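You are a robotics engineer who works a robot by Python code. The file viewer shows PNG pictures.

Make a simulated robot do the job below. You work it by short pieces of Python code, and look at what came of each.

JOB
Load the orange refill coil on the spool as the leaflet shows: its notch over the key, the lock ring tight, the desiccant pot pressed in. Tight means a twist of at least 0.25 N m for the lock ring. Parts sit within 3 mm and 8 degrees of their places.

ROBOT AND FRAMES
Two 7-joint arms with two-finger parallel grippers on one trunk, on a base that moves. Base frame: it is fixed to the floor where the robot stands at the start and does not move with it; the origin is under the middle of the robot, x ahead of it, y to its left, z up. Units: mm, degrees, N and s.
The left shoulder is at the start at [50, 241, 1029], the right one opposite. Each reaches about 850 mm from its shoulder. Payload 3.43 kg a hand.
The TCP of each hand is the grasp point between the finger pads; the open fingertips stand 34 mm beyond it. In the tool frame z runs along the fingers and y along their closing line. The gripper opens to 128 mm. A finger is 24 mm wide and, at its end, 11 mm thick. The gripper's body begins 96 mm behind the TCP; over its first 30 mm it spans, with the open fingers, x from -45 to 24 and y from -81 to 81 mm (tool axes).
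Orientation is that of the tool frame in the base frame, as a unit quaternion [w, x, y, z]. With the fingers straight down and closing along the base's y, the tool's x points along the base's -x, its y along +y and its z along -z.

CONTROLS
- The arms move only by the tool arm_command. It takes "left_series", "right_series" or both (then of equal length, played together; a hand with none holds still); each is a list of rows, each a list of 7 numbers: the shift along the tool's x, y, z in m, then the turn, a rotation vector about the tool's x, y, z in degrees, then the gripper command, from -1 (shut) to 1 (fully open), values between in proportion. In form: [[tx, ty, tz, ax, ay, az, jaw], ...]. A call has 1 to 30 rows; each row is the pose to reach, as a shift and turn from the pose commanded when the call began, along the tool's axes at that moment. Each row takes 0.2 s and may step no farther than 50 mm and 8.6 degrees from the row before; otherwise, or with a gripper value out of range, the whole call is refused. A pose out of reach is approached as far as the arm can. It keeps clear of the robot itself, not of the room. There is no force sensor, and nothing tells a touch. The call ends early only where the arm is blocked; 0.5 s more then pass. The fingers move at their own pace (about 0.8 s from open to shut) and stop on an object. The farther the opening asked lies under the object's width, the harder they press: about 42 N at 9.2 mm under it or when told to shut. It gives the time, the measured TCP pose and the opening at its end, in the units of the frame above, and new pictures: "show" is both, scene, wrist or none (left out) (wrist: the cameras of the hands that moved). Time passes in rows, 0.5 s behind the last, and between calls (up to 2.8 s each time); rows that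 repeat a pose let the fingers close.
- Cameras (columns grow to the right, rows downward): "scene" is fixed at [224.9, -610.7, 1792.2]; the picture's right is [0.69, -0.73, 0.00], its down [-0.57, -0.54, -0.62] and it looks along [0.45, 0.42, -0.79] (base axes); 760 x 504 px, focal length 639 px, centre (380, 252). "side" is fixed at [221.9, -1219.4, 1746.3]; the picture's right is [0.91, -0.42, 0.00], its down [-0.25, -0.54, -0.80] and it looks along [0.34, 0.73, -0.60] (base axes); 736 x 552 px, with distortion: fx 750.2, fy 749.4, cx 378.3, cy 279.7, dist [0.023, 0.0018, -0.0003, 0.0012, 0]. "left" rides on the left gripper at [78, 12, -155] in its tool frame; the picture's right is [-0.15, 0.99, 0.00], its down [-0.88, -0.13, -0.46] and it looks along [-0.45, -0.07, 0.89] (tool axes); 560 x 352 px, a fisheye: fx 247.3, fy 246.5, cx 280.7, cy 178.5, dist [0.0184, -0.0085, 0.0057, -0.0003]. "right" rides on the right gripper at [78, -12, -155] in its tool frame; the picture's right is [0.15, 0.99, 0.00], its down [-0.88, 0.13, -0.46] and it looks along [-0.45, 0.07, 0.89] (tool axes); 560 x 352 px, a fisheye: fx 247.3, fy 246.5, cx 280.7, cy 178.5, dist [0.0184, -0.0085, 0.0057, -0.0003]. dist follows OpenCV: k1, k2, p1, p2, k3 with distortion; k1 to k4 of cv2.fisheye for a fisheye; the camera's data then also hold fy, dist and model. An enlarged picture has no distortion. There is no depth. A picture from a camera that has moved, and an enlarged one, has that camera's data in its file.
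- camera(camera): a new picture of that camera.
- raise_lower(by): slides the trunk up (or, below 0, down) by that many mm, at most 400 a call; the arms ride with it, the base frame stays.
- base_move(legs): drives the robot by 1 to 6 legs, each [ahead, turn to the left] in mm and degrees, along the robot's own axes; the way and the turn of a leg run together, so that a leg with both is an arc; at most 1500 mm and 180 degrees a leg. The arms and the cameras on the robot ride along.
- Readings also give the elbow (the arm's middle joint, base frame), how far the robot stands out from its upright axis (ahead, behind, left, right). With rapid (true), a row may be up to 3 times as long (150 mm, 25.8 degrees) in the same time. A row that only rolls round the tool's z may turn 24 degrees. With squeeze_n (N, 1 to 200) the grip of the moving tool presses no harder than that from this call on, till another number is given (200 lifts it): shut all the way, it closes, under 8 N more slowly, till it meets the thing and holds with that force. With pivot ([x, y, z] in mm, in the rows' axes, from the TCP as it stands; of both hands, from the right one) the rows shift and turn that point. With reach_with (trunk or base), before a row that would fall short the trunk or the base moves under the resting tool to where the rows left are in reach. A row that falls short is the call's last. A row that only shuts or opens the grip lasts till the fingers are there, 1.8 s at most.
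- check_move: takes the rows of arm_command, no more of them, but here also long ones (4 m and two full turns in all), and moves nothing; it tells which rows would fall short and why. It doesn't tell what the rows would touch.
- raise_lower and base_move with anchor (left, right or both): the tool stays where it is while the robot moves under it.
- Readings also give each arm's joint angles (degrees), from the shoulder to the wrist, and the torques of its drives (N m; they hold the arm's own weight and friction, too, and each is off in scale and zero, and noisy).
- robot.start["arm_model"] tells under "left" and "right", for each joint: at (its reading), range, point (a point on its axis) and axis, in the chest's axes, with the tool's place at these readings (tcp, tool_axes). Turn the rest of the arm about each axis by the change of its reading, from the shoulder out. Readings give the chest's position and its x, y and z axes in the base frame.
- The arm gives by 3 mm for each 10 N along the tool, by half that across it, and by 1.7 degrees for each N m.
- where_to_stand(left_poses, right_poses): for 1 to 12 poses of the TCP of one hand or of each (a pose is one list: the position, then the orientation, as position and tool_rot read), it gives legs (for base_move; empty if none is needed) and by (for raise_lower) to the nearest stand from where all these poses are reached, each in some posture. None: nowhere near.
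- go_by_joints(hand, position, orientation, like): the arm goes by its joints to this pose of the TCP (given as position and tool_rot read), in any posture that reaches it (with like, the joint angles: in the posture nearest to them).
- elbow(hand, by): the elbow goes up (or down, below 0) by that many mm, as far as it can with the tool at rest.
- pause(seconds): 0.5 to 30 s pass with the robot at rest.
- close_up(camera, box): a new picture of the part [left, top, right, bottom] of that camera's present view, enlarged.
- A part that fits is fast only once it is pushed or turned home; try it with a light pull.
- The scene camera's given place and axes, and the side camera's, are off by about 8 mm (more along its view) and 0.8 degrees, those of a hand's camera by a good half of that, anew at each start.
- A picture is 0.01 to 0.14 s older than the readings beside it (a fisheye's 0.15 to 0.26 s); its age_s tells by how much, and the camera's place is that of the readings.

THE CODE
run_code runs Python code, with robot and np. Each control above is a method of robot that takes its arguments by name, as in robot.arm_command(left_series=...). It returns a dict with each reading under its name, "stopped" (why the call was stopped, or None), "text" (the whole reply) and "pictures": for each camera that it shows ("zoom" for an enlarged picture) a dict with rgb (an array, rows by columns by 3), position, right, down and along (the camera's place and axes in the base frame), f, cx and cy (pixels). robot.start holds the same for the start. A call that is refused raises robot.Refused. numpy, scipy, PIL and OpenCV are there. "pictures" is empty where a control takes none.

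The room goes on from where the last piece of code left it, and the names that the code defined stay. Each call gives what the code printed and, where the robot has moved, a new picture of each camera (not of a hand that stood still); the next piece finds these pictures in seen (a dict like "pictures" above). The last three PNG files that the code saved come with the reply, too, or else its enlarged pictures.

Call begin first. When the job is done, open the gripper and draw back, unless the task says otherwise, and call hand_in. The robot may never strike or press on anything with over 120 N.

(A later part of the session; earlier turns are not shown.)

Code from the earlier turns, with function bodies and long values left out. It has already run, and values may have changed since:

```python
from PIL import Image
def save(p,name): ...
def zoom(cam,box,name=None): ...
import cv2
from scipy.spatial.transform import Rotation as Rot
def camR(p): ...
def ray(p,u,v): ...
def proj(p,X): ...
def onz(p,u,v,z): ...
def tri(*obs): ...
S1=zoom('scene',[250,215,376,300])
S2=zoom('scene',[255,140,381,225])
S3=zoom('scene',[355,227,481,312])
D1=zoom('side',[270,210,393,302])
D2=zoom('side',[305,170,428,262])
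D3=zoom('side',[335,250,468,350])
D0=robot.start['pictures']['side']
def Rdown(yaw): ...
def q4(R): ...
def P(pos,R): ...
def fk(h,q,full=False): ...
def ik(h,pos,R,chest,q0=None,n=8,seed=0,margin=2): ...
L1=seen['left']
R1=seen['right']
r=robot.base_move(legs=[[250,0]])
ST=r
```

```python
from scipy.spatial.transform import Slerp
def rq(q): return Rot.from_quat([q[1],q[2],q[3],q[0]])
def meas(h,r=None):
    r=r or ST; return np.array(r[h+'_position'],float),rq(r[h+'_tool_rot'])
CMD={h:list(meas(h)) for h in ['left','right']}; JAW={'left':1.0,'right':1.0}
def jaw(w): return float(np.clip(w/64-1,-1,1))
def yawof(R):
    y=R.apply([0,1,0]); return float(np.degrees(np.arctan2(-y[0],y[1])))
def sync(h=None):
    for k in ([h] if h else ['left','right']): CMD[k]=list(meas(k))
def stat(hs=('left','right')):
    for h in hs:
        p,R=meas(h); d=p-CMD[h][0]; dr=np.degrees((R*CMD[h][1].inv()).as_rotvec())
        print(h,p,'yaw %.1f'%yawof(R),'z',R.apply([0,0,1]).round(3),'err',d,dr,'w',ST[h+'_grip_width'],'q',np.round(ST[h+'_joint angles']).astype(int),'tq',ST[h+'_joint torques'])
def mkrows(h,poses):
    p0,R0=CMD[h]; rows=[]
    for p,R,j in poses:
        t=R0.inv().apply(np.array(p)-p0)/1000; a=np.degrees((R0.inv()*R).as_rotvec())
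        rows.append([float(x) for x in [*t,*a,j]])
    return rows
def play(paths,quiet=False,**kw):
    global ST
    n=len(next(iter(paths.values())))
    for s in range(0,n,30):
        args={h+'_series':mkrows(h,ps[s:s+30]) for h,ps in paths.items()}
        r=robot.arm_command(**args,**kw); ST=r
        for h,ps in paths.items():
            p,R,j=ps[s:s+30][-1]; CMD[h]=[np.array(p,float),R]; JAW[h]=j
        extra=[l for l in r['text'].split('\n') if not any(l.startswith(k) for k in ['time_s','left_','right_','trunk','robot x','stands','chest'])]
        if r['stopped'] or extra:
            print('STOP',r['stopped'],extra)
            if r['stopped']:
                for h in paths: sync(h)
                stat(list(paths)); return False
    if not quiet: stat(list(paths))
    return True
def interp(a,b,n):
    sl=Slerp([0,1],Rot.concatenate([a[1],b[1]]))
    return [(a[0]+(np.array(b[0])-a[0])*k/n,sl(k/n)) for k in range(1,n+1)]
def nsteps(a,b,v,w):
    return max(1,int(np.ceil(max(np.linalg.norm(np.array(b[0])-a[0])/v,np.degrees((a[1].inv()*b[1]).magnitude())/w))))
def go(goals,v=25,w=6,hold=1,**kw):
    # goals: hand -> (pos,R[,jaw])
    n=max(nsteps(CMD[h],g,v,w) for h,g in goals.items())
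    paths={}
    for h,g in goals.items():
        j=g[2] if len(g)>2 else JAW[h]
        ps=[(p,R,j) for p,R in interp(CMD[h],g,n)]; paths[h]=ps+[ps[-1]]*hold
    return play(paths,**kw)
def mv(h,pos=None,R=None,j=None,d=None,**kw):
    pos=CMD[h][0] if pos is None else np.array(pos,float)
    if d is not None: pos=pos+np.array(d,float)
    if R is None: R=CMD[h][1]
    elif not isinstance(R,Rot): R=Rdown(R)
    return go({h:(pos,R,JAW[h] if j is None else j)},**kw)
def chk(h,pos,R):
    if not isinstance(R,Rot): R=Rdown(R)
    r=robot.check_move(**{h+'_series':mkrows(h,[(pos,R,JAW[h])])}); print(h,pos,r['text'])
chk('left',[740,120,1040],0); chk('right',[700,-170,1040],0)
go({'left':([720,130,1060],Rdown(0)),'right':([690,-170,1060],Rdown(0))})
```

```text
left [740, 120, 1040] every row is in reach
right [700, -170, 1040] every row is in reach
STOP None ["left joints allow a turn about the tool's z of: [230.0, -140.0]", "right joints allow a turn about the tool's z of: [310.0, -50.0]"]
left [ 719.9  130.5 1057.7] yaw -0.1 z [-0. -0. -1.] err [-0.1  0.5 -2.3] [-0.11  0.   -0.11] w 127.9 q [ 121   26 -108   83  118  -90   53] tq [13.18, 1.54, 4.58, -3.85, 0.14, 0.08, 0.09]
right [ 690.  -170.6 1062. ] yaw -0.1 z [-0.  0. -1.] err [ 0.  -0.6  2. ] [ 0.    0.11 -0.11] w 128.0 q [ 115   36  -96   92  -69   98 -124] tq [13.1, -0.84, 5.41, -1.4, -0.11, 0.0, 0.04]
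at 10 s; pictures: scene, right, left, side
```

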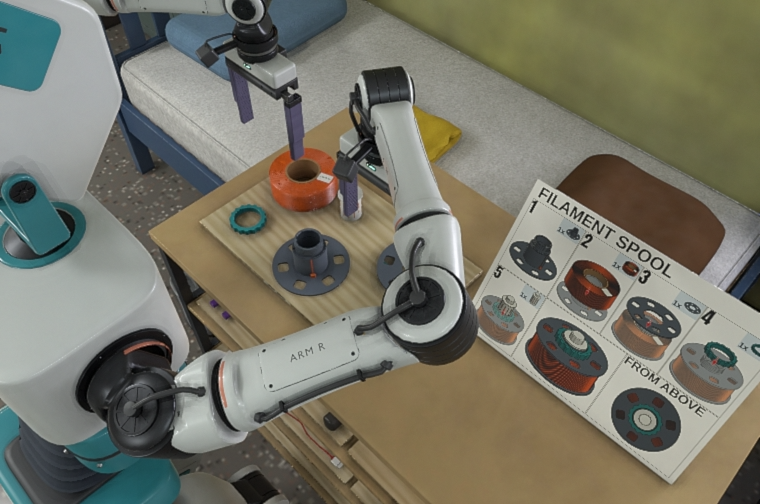

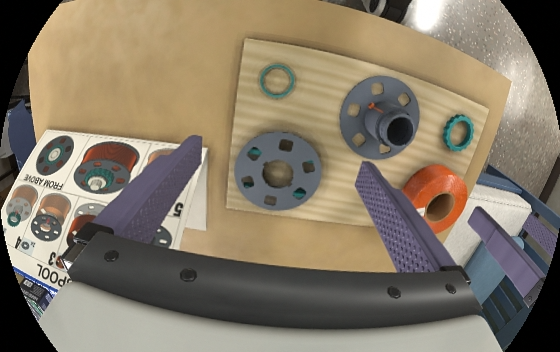

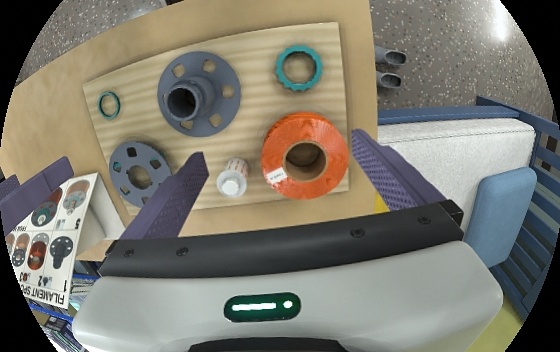

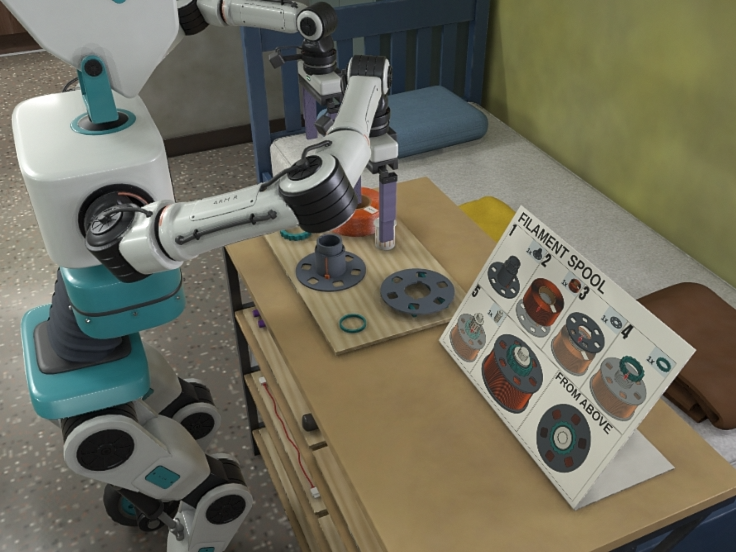

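```python
a=zoom('left',[145,40,255,150],'a.png'); b=zoom('left',[250,100,360,210],'b.png'); c=zoom('right',[225,115,335,225],'c.png')
print({k:v for k,v in a.items() if k!='rgb'},a['rgb'].shape)
print({k:v for k,v in seen['left'].items() if k!='rgb'})
print(ST['text'])
```

```text
{'position': array([ 641.9,  143.2, 1212.6]), 'right': array([ 0.15,  0.99, -0.  ]), 'down': array([ 0.88, -0.13,  0.45]), 'along': array([ 0.45, -0.07, -0.89]), 'f': 951.3, 'cx': 657.2, 'cy': 670.7, 'age_s': 0.192} (560, 560, 3)
{'position': array([ 641.9,  143.2, 1212.6]), 'right': array([ 0.15,  0.99, -0.  ]), 'down': array([ 0.88, -0.13,  0.45]), 'along': array([ 0.45, -0.07, -0.89]), 'f': 247.3, 'cx': 280.7, 'cy': 178.5, 'fy': 246.5, 'dist': array([ 0.02, -0.01,  0.01, -0.  ]), 'model': 'fisheye', 'age_s': 0.192}
time_s: 10.5
left_position: [719.9, 130.5, 1057.7]
left_tool_rot: [0.0, 0.001, 1.0, -0.001]
left_grip_width: 127.9
left_joint angles: [121.0, 25.9, -107.9, 82.8, 117.8, -90.5, 52.6]
left_joint torques: [13.18, 1.54, 4.58, -3.85, 0.14, 0.08, 0.09]
left_elbow: [525.3, 360.0, 1283.9]
right_position: [690.0, -170.6, 1062.0]
right_tool_rot: [-0.001, 0.001, 1.0, 0.0]
right_grip_width: 128.0
right_joint angles: [115.4, 35.8, -96.4, 92.1, -69.0, 97.9, -123.5]
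right_joint torques: [13.1, -0.84, 5.41, -1.4, -0.11, 0.0, 0.04]
right_elbow: [511.7, -406.8, 1249.1]
left joints allow a turn about the tool's z of: [230.0, -140.0]
right joints allow a turn about the tool's z of: [310.0, -50.0]
trunk travel left (down, up): [-310.0, 91.0]
robot x, y, heading: [225.0, -0.3, -0.2]
stands out: [543.0, 280.0, 430.0, 471.0]
chest position: [223.6, 0.4, 1139.2]
chest axes: [[1.0, -0.0026, 0.0003], [0.0026, 1.0, -0.0001], [-0.0003, 0.0001, 1.0]]
at 10 s; pictures: a.png, b.png, c.png
```

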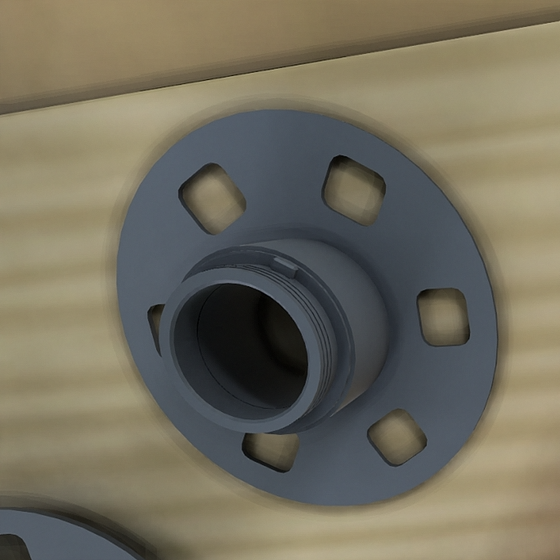

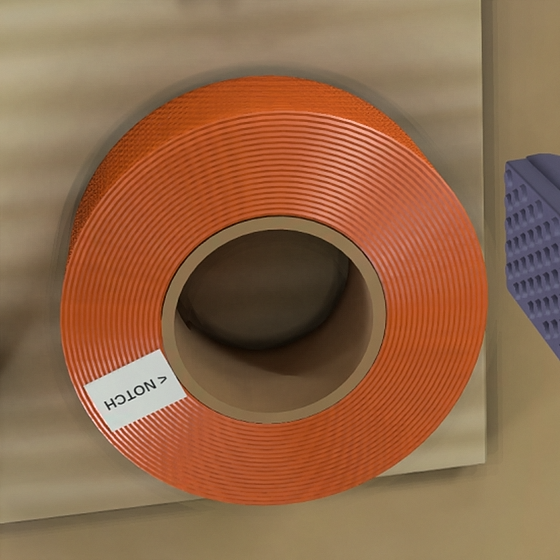

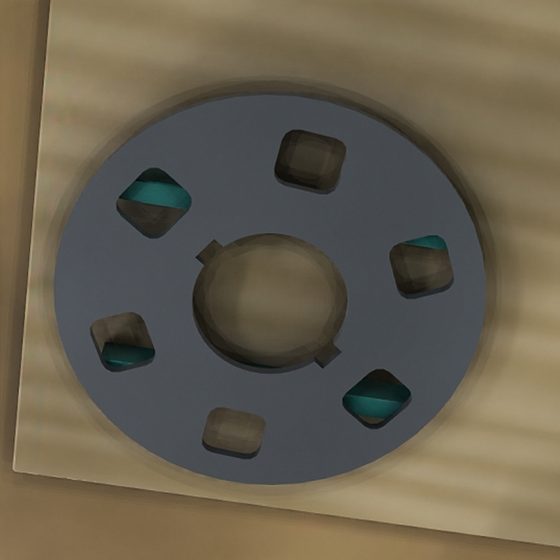

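```python
import pickle,time
OBJ={'spool':([669,-13,845],90),'coil':([795,140,860],85),'top':([791,-172,835],85),'ring':([655,156,830],48),'pot':([811,20,865],50),'thin':([642,-193,822],40)}
VIEWS=[]; POSES=[]
def box_for(p,X,rad,minw=0):
    X=np.array(X,float); d=X-p['position']; d/=np.linalg.norm(d)
    a=np.cross(d,[0.3,0.1,1]);a/=np.linalg.norm(a);b=np.cross(d,a)
    t=np.linspace(0,2*np.pi,24); uv=proj(p,X+rad*(np.outer(np.cos(t),a)+np.outer(np.sin(t),b)))
    lo=uv.min(0);hi=uv.max(0);c=(lo+hi)/2;w=max((hi-lo).max(),minw)
    H,W=p['rgb'].shape[:2]
    if not(10<c[0]<W-10 and 10<c[1]<H-10): return None
    w=min(w,H-1)
    c=np.clip(c,[w/2,w/2],[W-w/2,H-w/2])
    return [int(c[0]-w/2),int(c[1]-w/2),int(c[0]+w/2),int(c[1]+w/2)]
def cam(h): return robot.camera(camera=h)['pictures'][h]
def look(h,X,rad,name=None,p=None):
    p=p or cam(h); b=box_for(p,X,rad)
    if b is None: return None
    return zoom(h,b,name)
def survey(h,names):
    p=cam(h); pid=len(POSES)
    POSES.append(dict(h=h,meas=meas(h),cmd=tuple(CMD[h]),q=ST[h+'_joint angles'],chest=ST['chest position'],cax=ST['chest axes'],full=p))
    for n in names:
        X,rad=OBJ[n]; uv=proj(p,X)[0]
        if uv[1]>240 or uv[0]<60 or uv[0]>500: continue
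        z=look(h,X,rad,p=p)
        if z is not None: VIEWS.append(dict(pid=pid,h=h,obj=n,p=z))
_play=play
def play(paths,quiet=False,**kw):
    global ST
    n=len(next(iter(paths.values())))
    for s in range(0,n,30):
        args={h+'_series':mkrows(h,ps[s:s+30]) for h,ps in paths.items()}
        r=robot.arm_command(**args,**kw); ST=r
        for h,ps in paths.items():
            p,R,j=ps[s:s+30][-1]; CMD[h]=[np.array(p,float),R]; JAW[h]=j
        extra=[l for l in r['text'].split('\n') if not any(l.startswith(k) for k in ['time_s','left_','right_','trunk','robot x','stands','chest','left joints','right joints'])]
        if r['stopped'] or extra:
            print('STOP',r['stopped'],extra)
            if r['stopped']:
                for h in paths: sync(h)
                stat(list(paths)); return False
    if not quiet: stat(list(paths))
    return True
t0=time.time()
survey('left',OBJ);survey('right',OBJ)
mv('right',[600,-300,1080])
for pos,yaw in [([760,100,980],0),([660,60,980],0),([700,60,990],-50),([730,80,990],-100),([700,110,1000],50),([690,120,1000],90),([740,-20,1000],0)]:
    if not mv('left',pos,yaw): break
    survey('left',OBJ)
print(len(VIEWS),time.time()-t0)
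def sheet(ims,name,cols=5,s=300):
    rows=(len(ims)+cols-1)//cols; S=np.zeros((rows*s,cols*s,3),np.uint8)
    for i,im in enumerate(ims):
        k=s/max(im.shape[:2]); m=cv2.resize(im,None,fx=k,fy=k,interpolation=cv2.INTER_AREA)[:s,:s]
        S[i//cols*s:i//cols*s+m.shape[0],i%cols*s:i%cols*s+m.shape[1]]=m
    Image.fromarray(S).save(name)
sheet([v['p']['rgb'] for v in VIEWS],'a.png',8,190)
```

```text
right [ 600.9 -299.9 1081.9] yaw -0.1 z [ 0.  0. -1.] err [0.9 0.1 1.9] [ 0.11  0.   -0.11] w 128.0 q [ 122   63  -94  112  -67  107 -129] tq [8.71, -4.33, 4.57, -1.88, 0.0, 0.19, 0.02]
left [760.1 100.9 977.2] yaw -0.1 z [-0. -0. -1.] err [ 0.1  0.9 -2.8] [-0.11  0.   -0.11] w 127.9 q [ 110   19 -109   74  112  -84   51] tq [14.3, 1.83, 4.22, -3.46, 0.17, 0.06, 0.08]
left [659.   61.1 978.4] yaw -0.1 z [ 0. -0. -1.] err [-1.   1.1 -1.6] [ 0.   -0.23 -0.11] w 127.9 q [ 117   21 -109   98  114  -78   70] tq [11.34, 2.12, 4.87, -4.36, 0.28, -0.09, 0.04]
left [699.2  59.6 988.9] yaw -50.2 z [-0.  0. -1.] err [-0.8 -0.4 -1.1] [ 0.1   0.21 -0.16] w 127.9 q [ 111   19 -104   87  111  -85   15] tq [13.14, 1.5, 4.87, -3.06, 0.13, 0.0, 0.07]
left [729.8  80.2 989.3] yaw -99.8 z [ 0.  0. -1.] err [-0.2  0.2 -0.7] [ 0.07 -0.09  0.18] w 127.9 q [107  20 -99  81 106 -90 -40] tq [13.33, 1.02, 5.04, -3.28, 0.17, -0.04, 0.0]
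left [698.7 111.6 998.6] yaw 50.1 z [ 0. -0. -1.] err [-1.3  1.6 -1.4] [-0.06 -0.15  0.05] w 127.9 q [ 120   25 -114   92  117  -80  109] tq [12.7, 1.06, 4.41, -4.04, 0.28, 0.02, 0.03]
left [689.6 120.6 999. ] yaw 90.0 z [ 0.  0. -1.] err [-0.4  0.6 -1. ] [-0.   -0.16  0.  ] w 127.9 q [ 126   25 -121   95  121  -76  147] tq [12.23, 1.3, 4.47, -4.46, 0.2, -0.03, 0.03]
left [740.5 -20.7 999. ] yaw -0.1 z [-0.    0.01 -1.  ] err [ 0.5 -0.7 -1. ] [ 0.46  0.11 -0.11] w 127.9 q [ 111    1 -106   62  115  -87   58] tq [14.15, 3.64, 4.08, -3.8, 0.16, -0.01, 0.06]
48 108.68745183944702
at 30 s; pictures: scene, right, left, side, a.png
```

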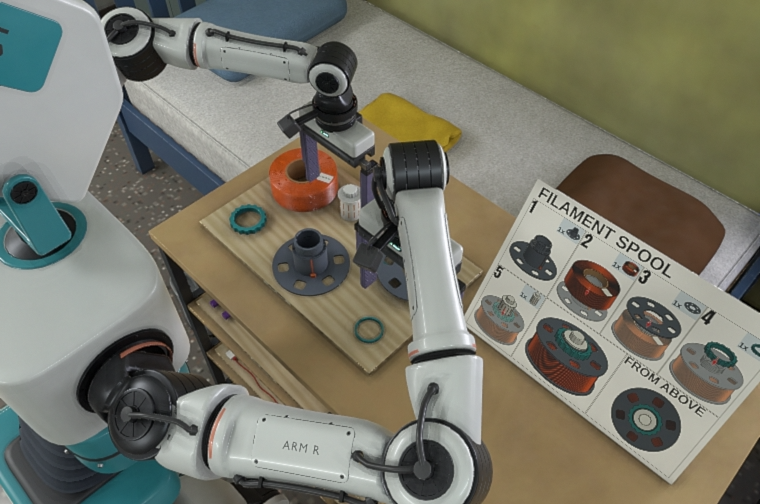

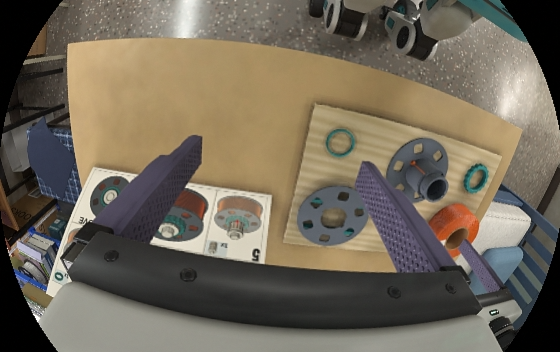

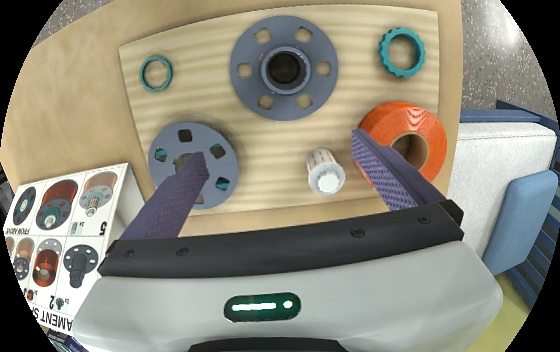

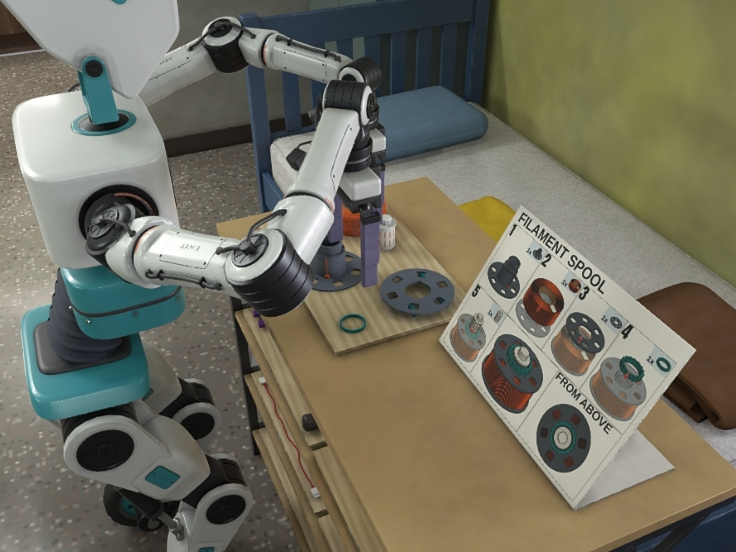

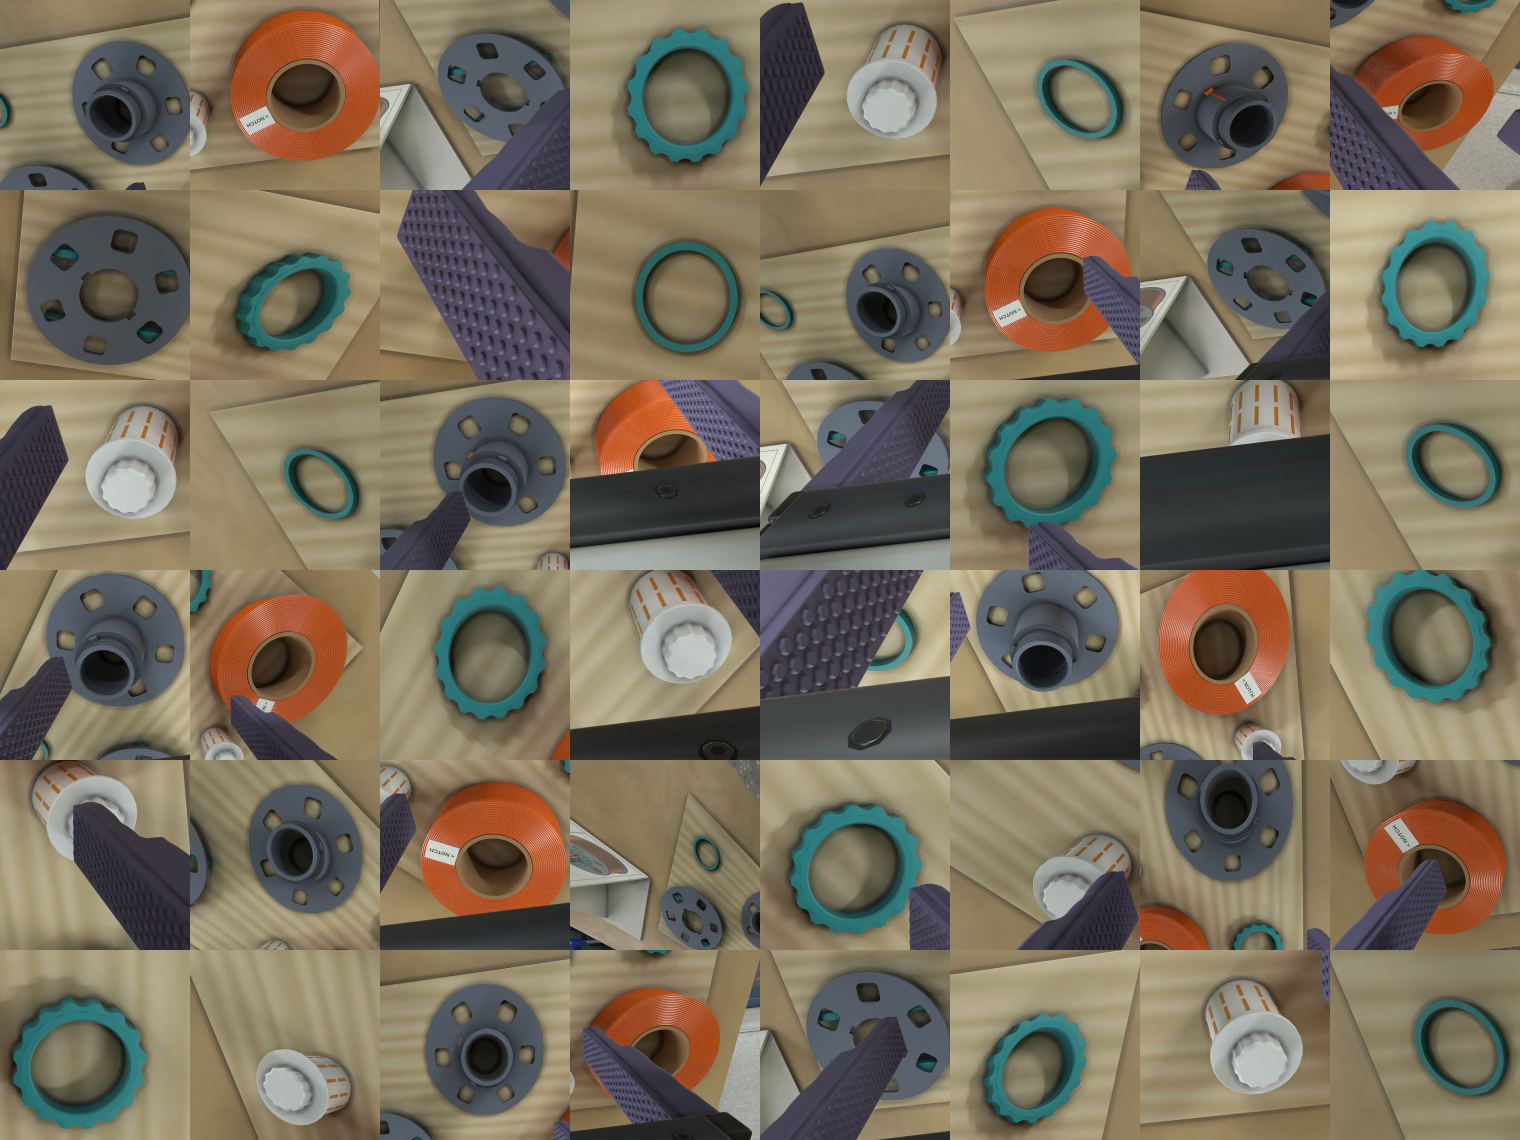

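```python
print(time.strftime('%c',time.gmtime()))
mv('left',[620,280,1080],0)
n0=len(VIEWS)
for pos,yaw in [([760,-130,980],0),([680,-70,980],0),([720,-90,990],50),([730,-100,990],100),([700,-110,1000],-45),([740,40,1000],0)]:
    if not mv('right',pos,yaw): break
    survey('right',OBJ)
sheet([v['p']['rgb'] for v in VIEWS[n0:]],'a.png',8,190)
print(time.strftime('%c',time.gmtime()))
```

```text
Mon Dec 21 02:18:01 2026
left [ 620.   279.4 1078.4] yaw 0.0 z [ 0.    0.01 -1.  ] err [ 0.  -0.6 -1.6] [ 0.34 -0.11  0.  ] w 127.9 q [ 130   58 -106  108  115 -101   50] tq [8.49, -3.73, 4.42, -3.33, 0.3, -0.11, 0.05]
right [ 759.8 -130.4  981. ] yaw -0.2 z [-0.  0. -1.] err [-0.2 -0.4  1. ] [ 0.    0.11 -0.23] w 128.0 q [ 105   24 -100   76  -76   90 -129] tq [15.54, 0.09, 5.43, -0.71, -0.11, 0.01, 0.01]
right [681.7 -68.6 983.4] yaw -0.2 z [ 0.  0. -1.] err [1.7 1.4 3.4] [ 0.    0.   -0.23] w 128.0 q [ 108   22  -99   93  -74   88 -111] tq [13.15, 0.68, 5.75, -1.42, 0.07, 0.19, -0.06]
right [720.3 -90.6 992. ] yaw 50.2 z [-0. -0. -1.] err [ 0.3 -0.6  2. ] [-0.1   0.21  0.16] w 128.0 q [ 105   22  -95   84  -76   92 -169] tq [14.74, -0.52, 5.74, -0.78, -0.09, 0.12, 0.0]
STOP None ['right hand out of reach, approached as far as the arm can: row 2 (row 2: joint 7 at its end (1 is at the shoulder); short by 2.0 mm and 6.0 degrees)']
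right [720.8 -91.5 990.5] yaw 55.0 z [-0. -0. -1.] err [-9.2  8.5  0.5] [ -0.18   0.15 -44.97] w 128.0 q [  92   22  -76   84  -89  105 -173] tq [14.03, -0.24, 5.13, 0.29, -0.01, 0.16, -0.02]
right [ 692.3  -77.1 1001.1] yaw -90.3 z [-0. -0. -1.] err [-7.7 32.9  1.1] [ -0.17   0.2  -45.32] w 128.0 q [ 98  22 -82  89 -83 101 -22] tq [14.28, -0.6, 5.71, -0.65, -0.02, 0.12, -0.05]
right [ 825.7   -0.8 1002.2] yaw -45.6 z [-0.  0. -1.] err [ 85.7 -40.8   2.2] [ -0.     0.12 -45.65] w 128.0 q [  99  -18  -82   11  -94  100 -105] tq [16.83, 0.53, 0.7, 0.5, 0.02, 0.14, -0.06]
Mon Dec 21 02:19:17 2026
at 49 s; pictures: scene, right, left, side, a.png
```

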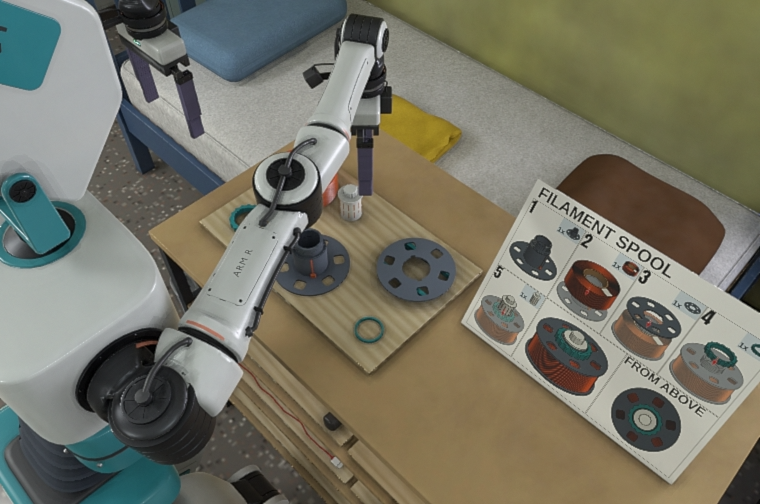

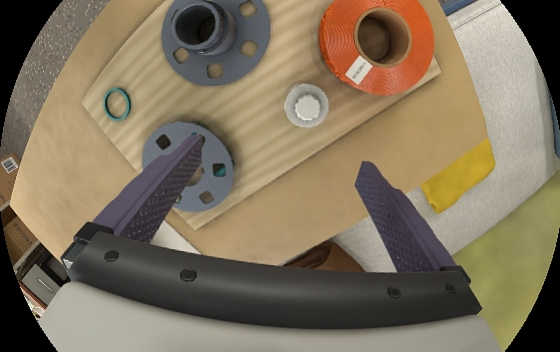

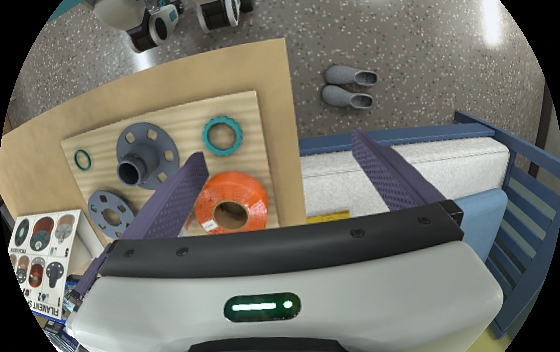

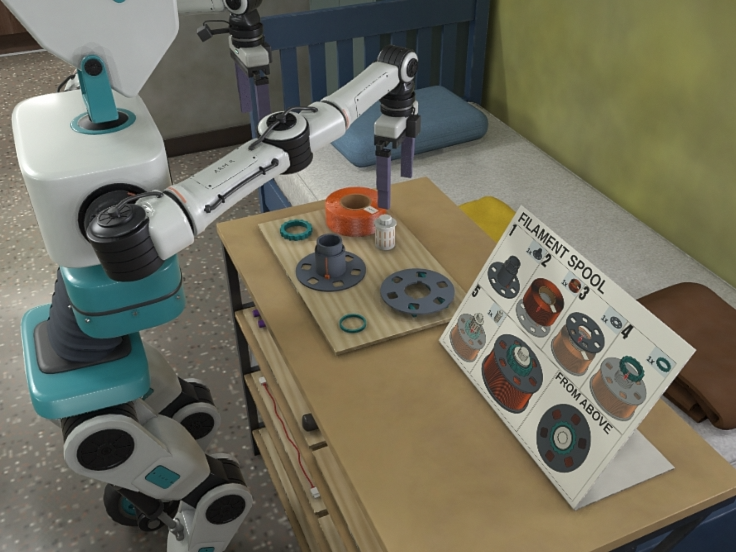

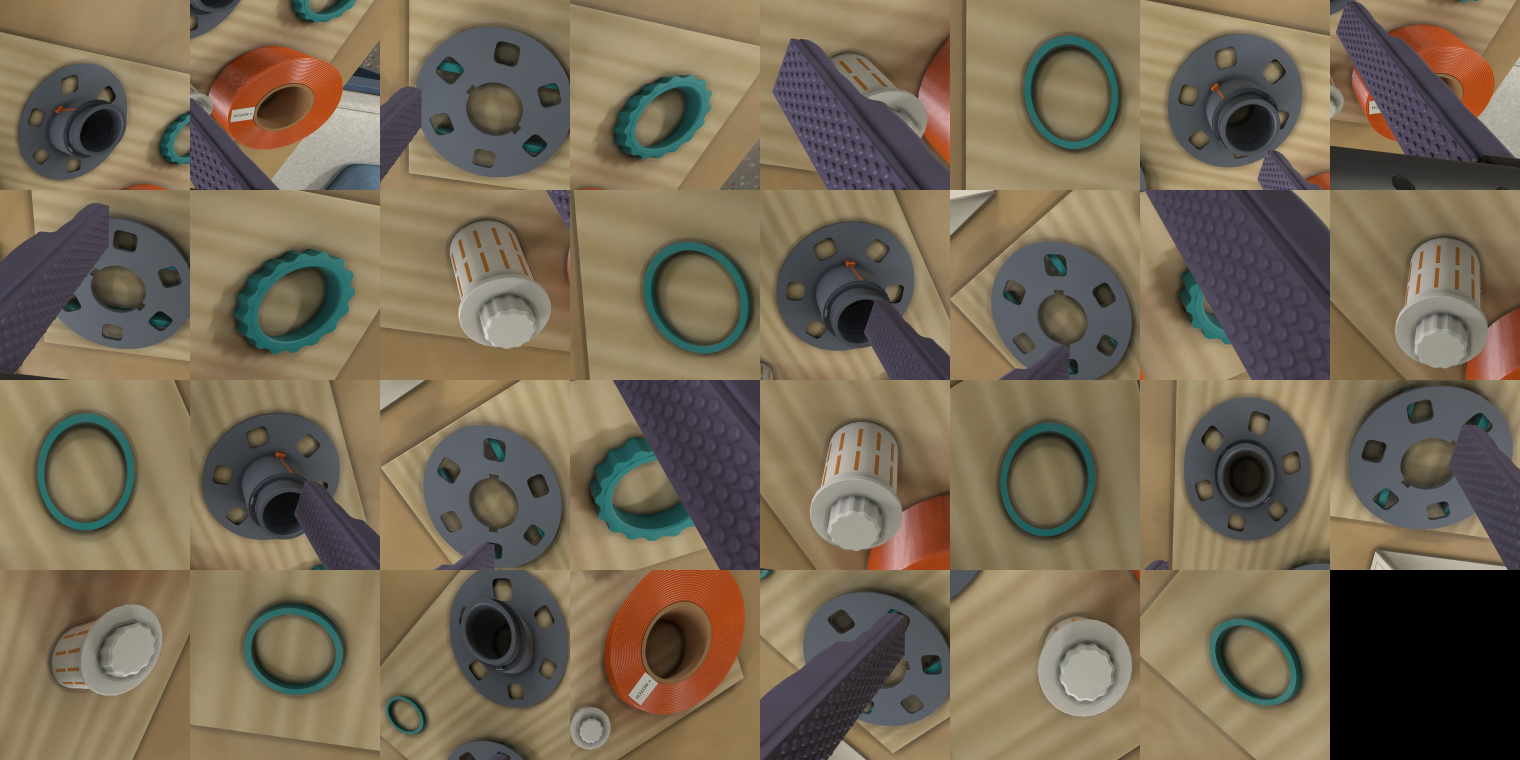

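```python
def play(paths,quiet=False,check=True,**kw):
    global ST
    n=len(next(iter(paths.values())))
    for s in range(0,n,30):
        args={h+'_series':mkrows(h,ps[s:s+30]) for h,ps in paths.items()}
        if check:
            c=robot.check_move(**args)
            if 'every row is in reach' not in c['text']:
                print('NOT MOVED:',c['text']); raise RuntimeError('check failed')
        r=robot.arm_command(**args,**kw); ST=r
        for h,ps in paths.items():
            p,R,j=ps[s:s+30][-1]; CMD[h]=[np.array(p,float),R]; JAW[h]=j
        extra=[l for l in r['text'].split('\n') if not any(l.startswith(k) for k in ['time_s','left_','right_','trunk','robot x','stands','chest','left joints','right joints'])]
        if r['stopped'] or extra:
            print('STOP',r['stopped'],extra); stat(list(paths))
            if r['stopped'] or any('short' in e or 'reach' in e or 'blocked' in e for e in extra):
                for h in paths: sync(h)
                raise RuntimeError('move stopped')
    if not quiet: stat(list(paths))
    return True
sync('right')
mv('right',[690,-200,1040],0)
# overlays with rough model
M={'spool':dict(c=[669,-13.5],circ={'ft':[822,73.7,'far'],'fb':[818,73.7,'near'],'ni':[894.5,21,'all'],'no':[894.5,26,'all']}),
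 'coil':dict(c=[795,140],circ={'ci':[874,32,'all'],'co':[874,35.5,'all'],'ot':[874,68.7,'far'],'ob':[820,68.7,'near']}),
 'top':dict(c=[791,-172.5],circ={'ot':[837,73.7,'far'],'ob':[832,73.7,'near'],'it':[837,26.5,'near'],'ib':[832,26.5,'far']}),
 'ring':dict(c=[655,156],circ={'it':[832,26.5,'near'],'ib':[819,26.5,'far']}),
 'thin':dict(c=[642.5,-193],circ={'ot':[824,24,'far'],'ob':[818,24,'near'],'it':[824,20.5,'near'],'ib':[818,20.5,'far']}),
 'pot':dict(c=[811.4,20.5],circ={'lt':[881,24,'far'],'b':[819,20.5,'near']})}
def circ(c,z,r,n=72):
    t=np.arange(n)*2*np.pi/n; return np.c_[c[0]+r*np.cos(t),c[1]+r*np.sin(t),np.full(n,z)]
def draw(p,polys,col=(0,255,0),im=None,dots=True):
    im=p['rgb'].copy() if im is None else im
    for X in polys:
        for u,v in proj(p,X):
            if -1e4<u<1e4 and -1e4<v<1e4: cv2.circle(im,(int(round(u*16)),int(round(v*16))),16,col,-1,cv2.LINE_AA,4)
    return im
def mpolys(o): return [circ(M[o]['c'],z,r) for z,r,_ in M[o]['circ'].values()]
sheet([draw(v['p'],mpolys(v['obj'])) for v in VIEWS[:12]],'a.png',4,380)
```

```text
right [ 689.5 -200.2 1039.6] yaw 0.2 z [-0.  0. -1.] err [-0.5 -0.2 -0.4] [0.11 0.   0.23] w 128.0 q [ 104   41  -84   96  -78  104 -124] tq [12.71, -1.46, 5.25, -0.74, 0.0, 0.17, -0.1]
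at 51 s; pictures: scene, right, side, a.png
```

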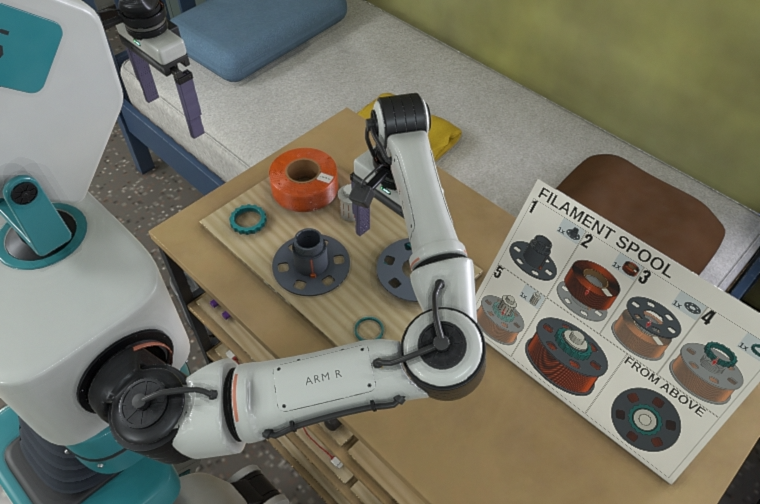

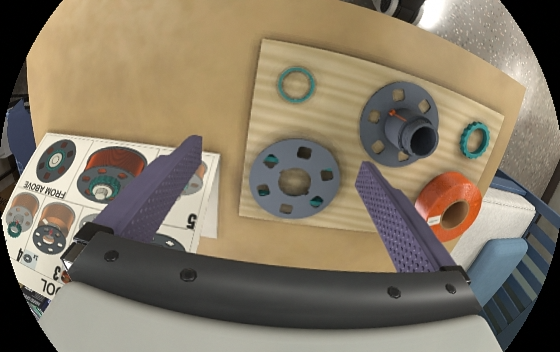

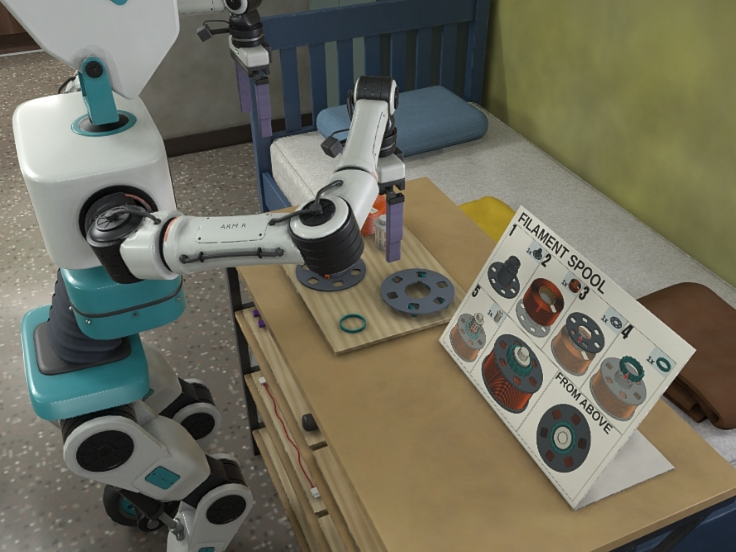

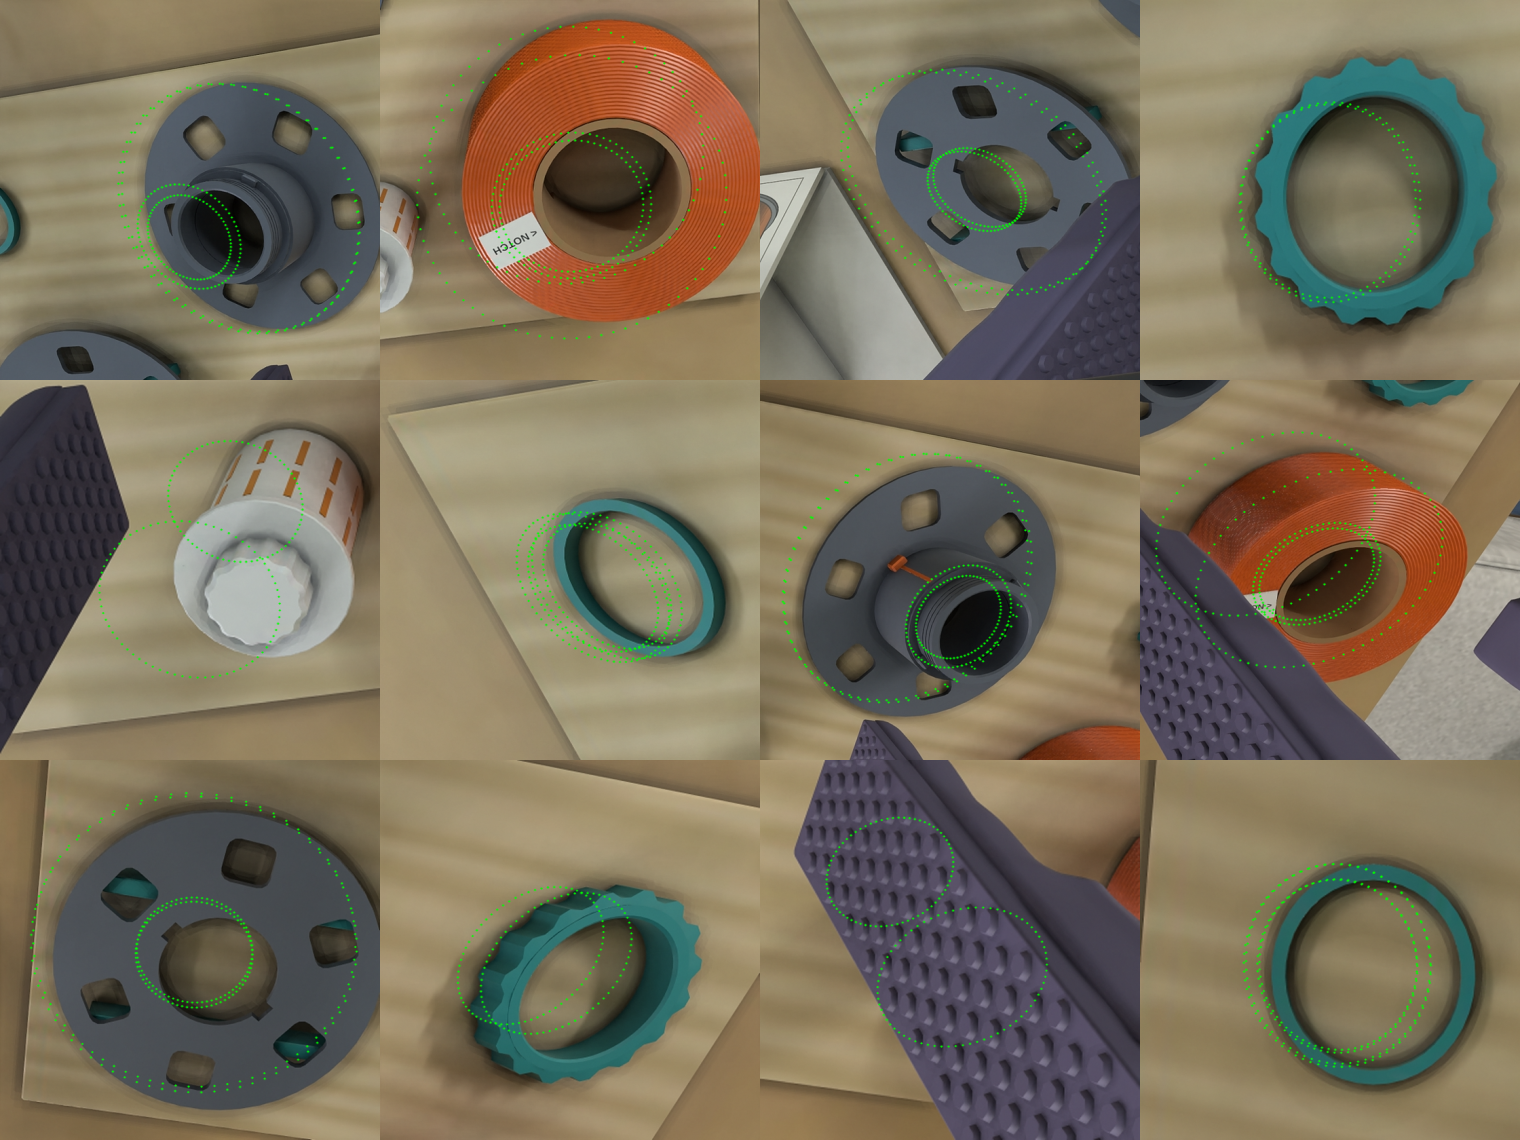

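```python
from scipy.ndimage import map_coordinates, gaussian_filter
for o in M: M[o]['c'][1]+=15
# fixed camera views
for cn,(a,b,c) in {'scene':(S1,S2,S3),'side':(D1,D2,D3)}.items():
    pid=len(POSES); POSES.append(dict(h=cn))
    for p,o in [(a,'spool'),(b,'coil'),(b,'pot'),(c,'top')]: VIEWS.append(dict(pid=pid,h=cn,obj=o,p=p))
    if cn=='side':
        VIEWS.append(dict(pid=pid,h=cn,obj='ring',p=a));VIEWS.append(dict(pid=pid,h=cn,obj='thin',p=c))
def prep(p):
    if 'lab' in p: return
    lab=cv2.cvtColor(p['rgb'],cv2.COLOR_RGB2LAB).astype(np.float32)
    p['lab']=cv2.GaussianBlur(lab,(0,0),1.0)*np.array([0.6,1.5,1.5],np.float32)
    s=cv2.GaussianBlur(lab,(0,0),2)
    m=((s[...,1]>132)&(s[...,2]<122)).astype(np.uint8)
    m=cv2.morphologyEx(m,cv2.MORPH_OPEN,np.ones((5,5),np.uint8))
    p['mask']=cv2.dilate(m,np.ones((15,15),np.uint8))>0
def samples(p,c,z,r,vis,n=90):
    X=circ(c,z,r,n); nrm=(X-[c[0],c[1],z])/r
    v=p['position']-X; v/=np.linalg.norm(v,axis=1)[:,None]; s=(nrm*v).sum(1)
    k={'all':s<9,'far':s<-0.02,'near':s>0.02}[vis]
    uv=proj(p,X); t=np.roll(uv,-1,0)-np.roll(uv,1,0); nn=np.c_[t[:,1],-t[:,0]]; nn/=np.linalg.norm(nn,axis=1)[:,None]
    return uv[k],nn[k]
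def coarse(p,o,rng=45):
    prep(p); gx=np.gradient(p['lab'],axis=1); gy=np.gradient(p['lab'],axis=0)
    g=np.sqrt((gx**2+gy**2).sum(2)); g=np.minimum(g,10); g[p['mask']]=2.5; g=gaussian_filter(g,2.5)
    uv=np.vstack([samples(p,M[o]['c'],*cc)[0] for cc in M[o]['circ'].values()])
    G=np.pad(g,400,constant_values=2.5); sc=np.zeros((2*rng+1,2*rng+1))
    for u,v in uv:
        u=int(round(u))+400;v=int(round(v))+400
        if rng<=u<G.shape[1]-rng-1 and rng<=v<G.shape[0]-rng-1: sc+=G[v-rng:v+rng+1,u-rng:u+rng+1]
    i,j=np.unravel_index(sc.argmax(),sc.shape); return np.array([j-rng,i-rng],float),sc.max()/len(uv)
def edges(p,uv,nn,w,thr=2.5):
    prep(p); s=np.arange(-w-1,w+1.01,0.5); pts=uv[:,None,:]+s[None,:,None]*nn[:,None,:]
    H,W=p['mask'].shape
    ok=(pts[...,0].min(1)>1)&(pts[...,0].max(1)<W-2)&(pts[...,1].min(1)>1)&(pts[...,1].max(1)<H-2)
    pts=pts[ok];uv=uv[ok];nn=nn[ok]
    if len(uv)==0: return np.zeros((0,2))
    pr=np.stack([map_coordinates(p['lab'][...,k],[pts[...,1],pts[...,0]],order=1) for k in range(3)],-1)
    g=np.linalg.norm(pr[:,2:]-pr[:,:-2],axis=2); ss=s[1:-1]; out=[]
    for k in range(len(uv)):
        i=g[k].argmax()
        if i==0 or i==len(ss)-1 or g[k,i]<thr: continue
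        a,b,c=g[k,i-1:i+2]; e=uv[k]+nn[k]*(ss[i]+0.25*(a-c)/(a-2*b+c-1e-9))
        if p['mask'][int(e[1]),int(e[0])]: continue
        out.append(e)
    return np.array(out).reshape(-1,2)
for v in VIEWS:
    v['shift'],v['score']=coarse(v['p'],v['obj'],45 if v['h'] in('left','right') else 60)
def shifted(p,s):
    q=dict(p);q['cx']=p['cx']+s[0];q['cy']=p['cy']+s[1];return q
ims=[]
for i,v in enumerate(VIEWS):
    im=draw(shifted(v['p'],v['shift']),mpolys(v['obj'])); cv2.putText(im,'%d %.1f'%(i,v['score']),(10,50),0,1.8,(255,255,0),4); ims.append(im)
sheet(ims[:48],'a.png',8,200);sheet(ims[48:],'b.png',8,200)
```

```text
at 51 s; pictures: a.png, b.png
```

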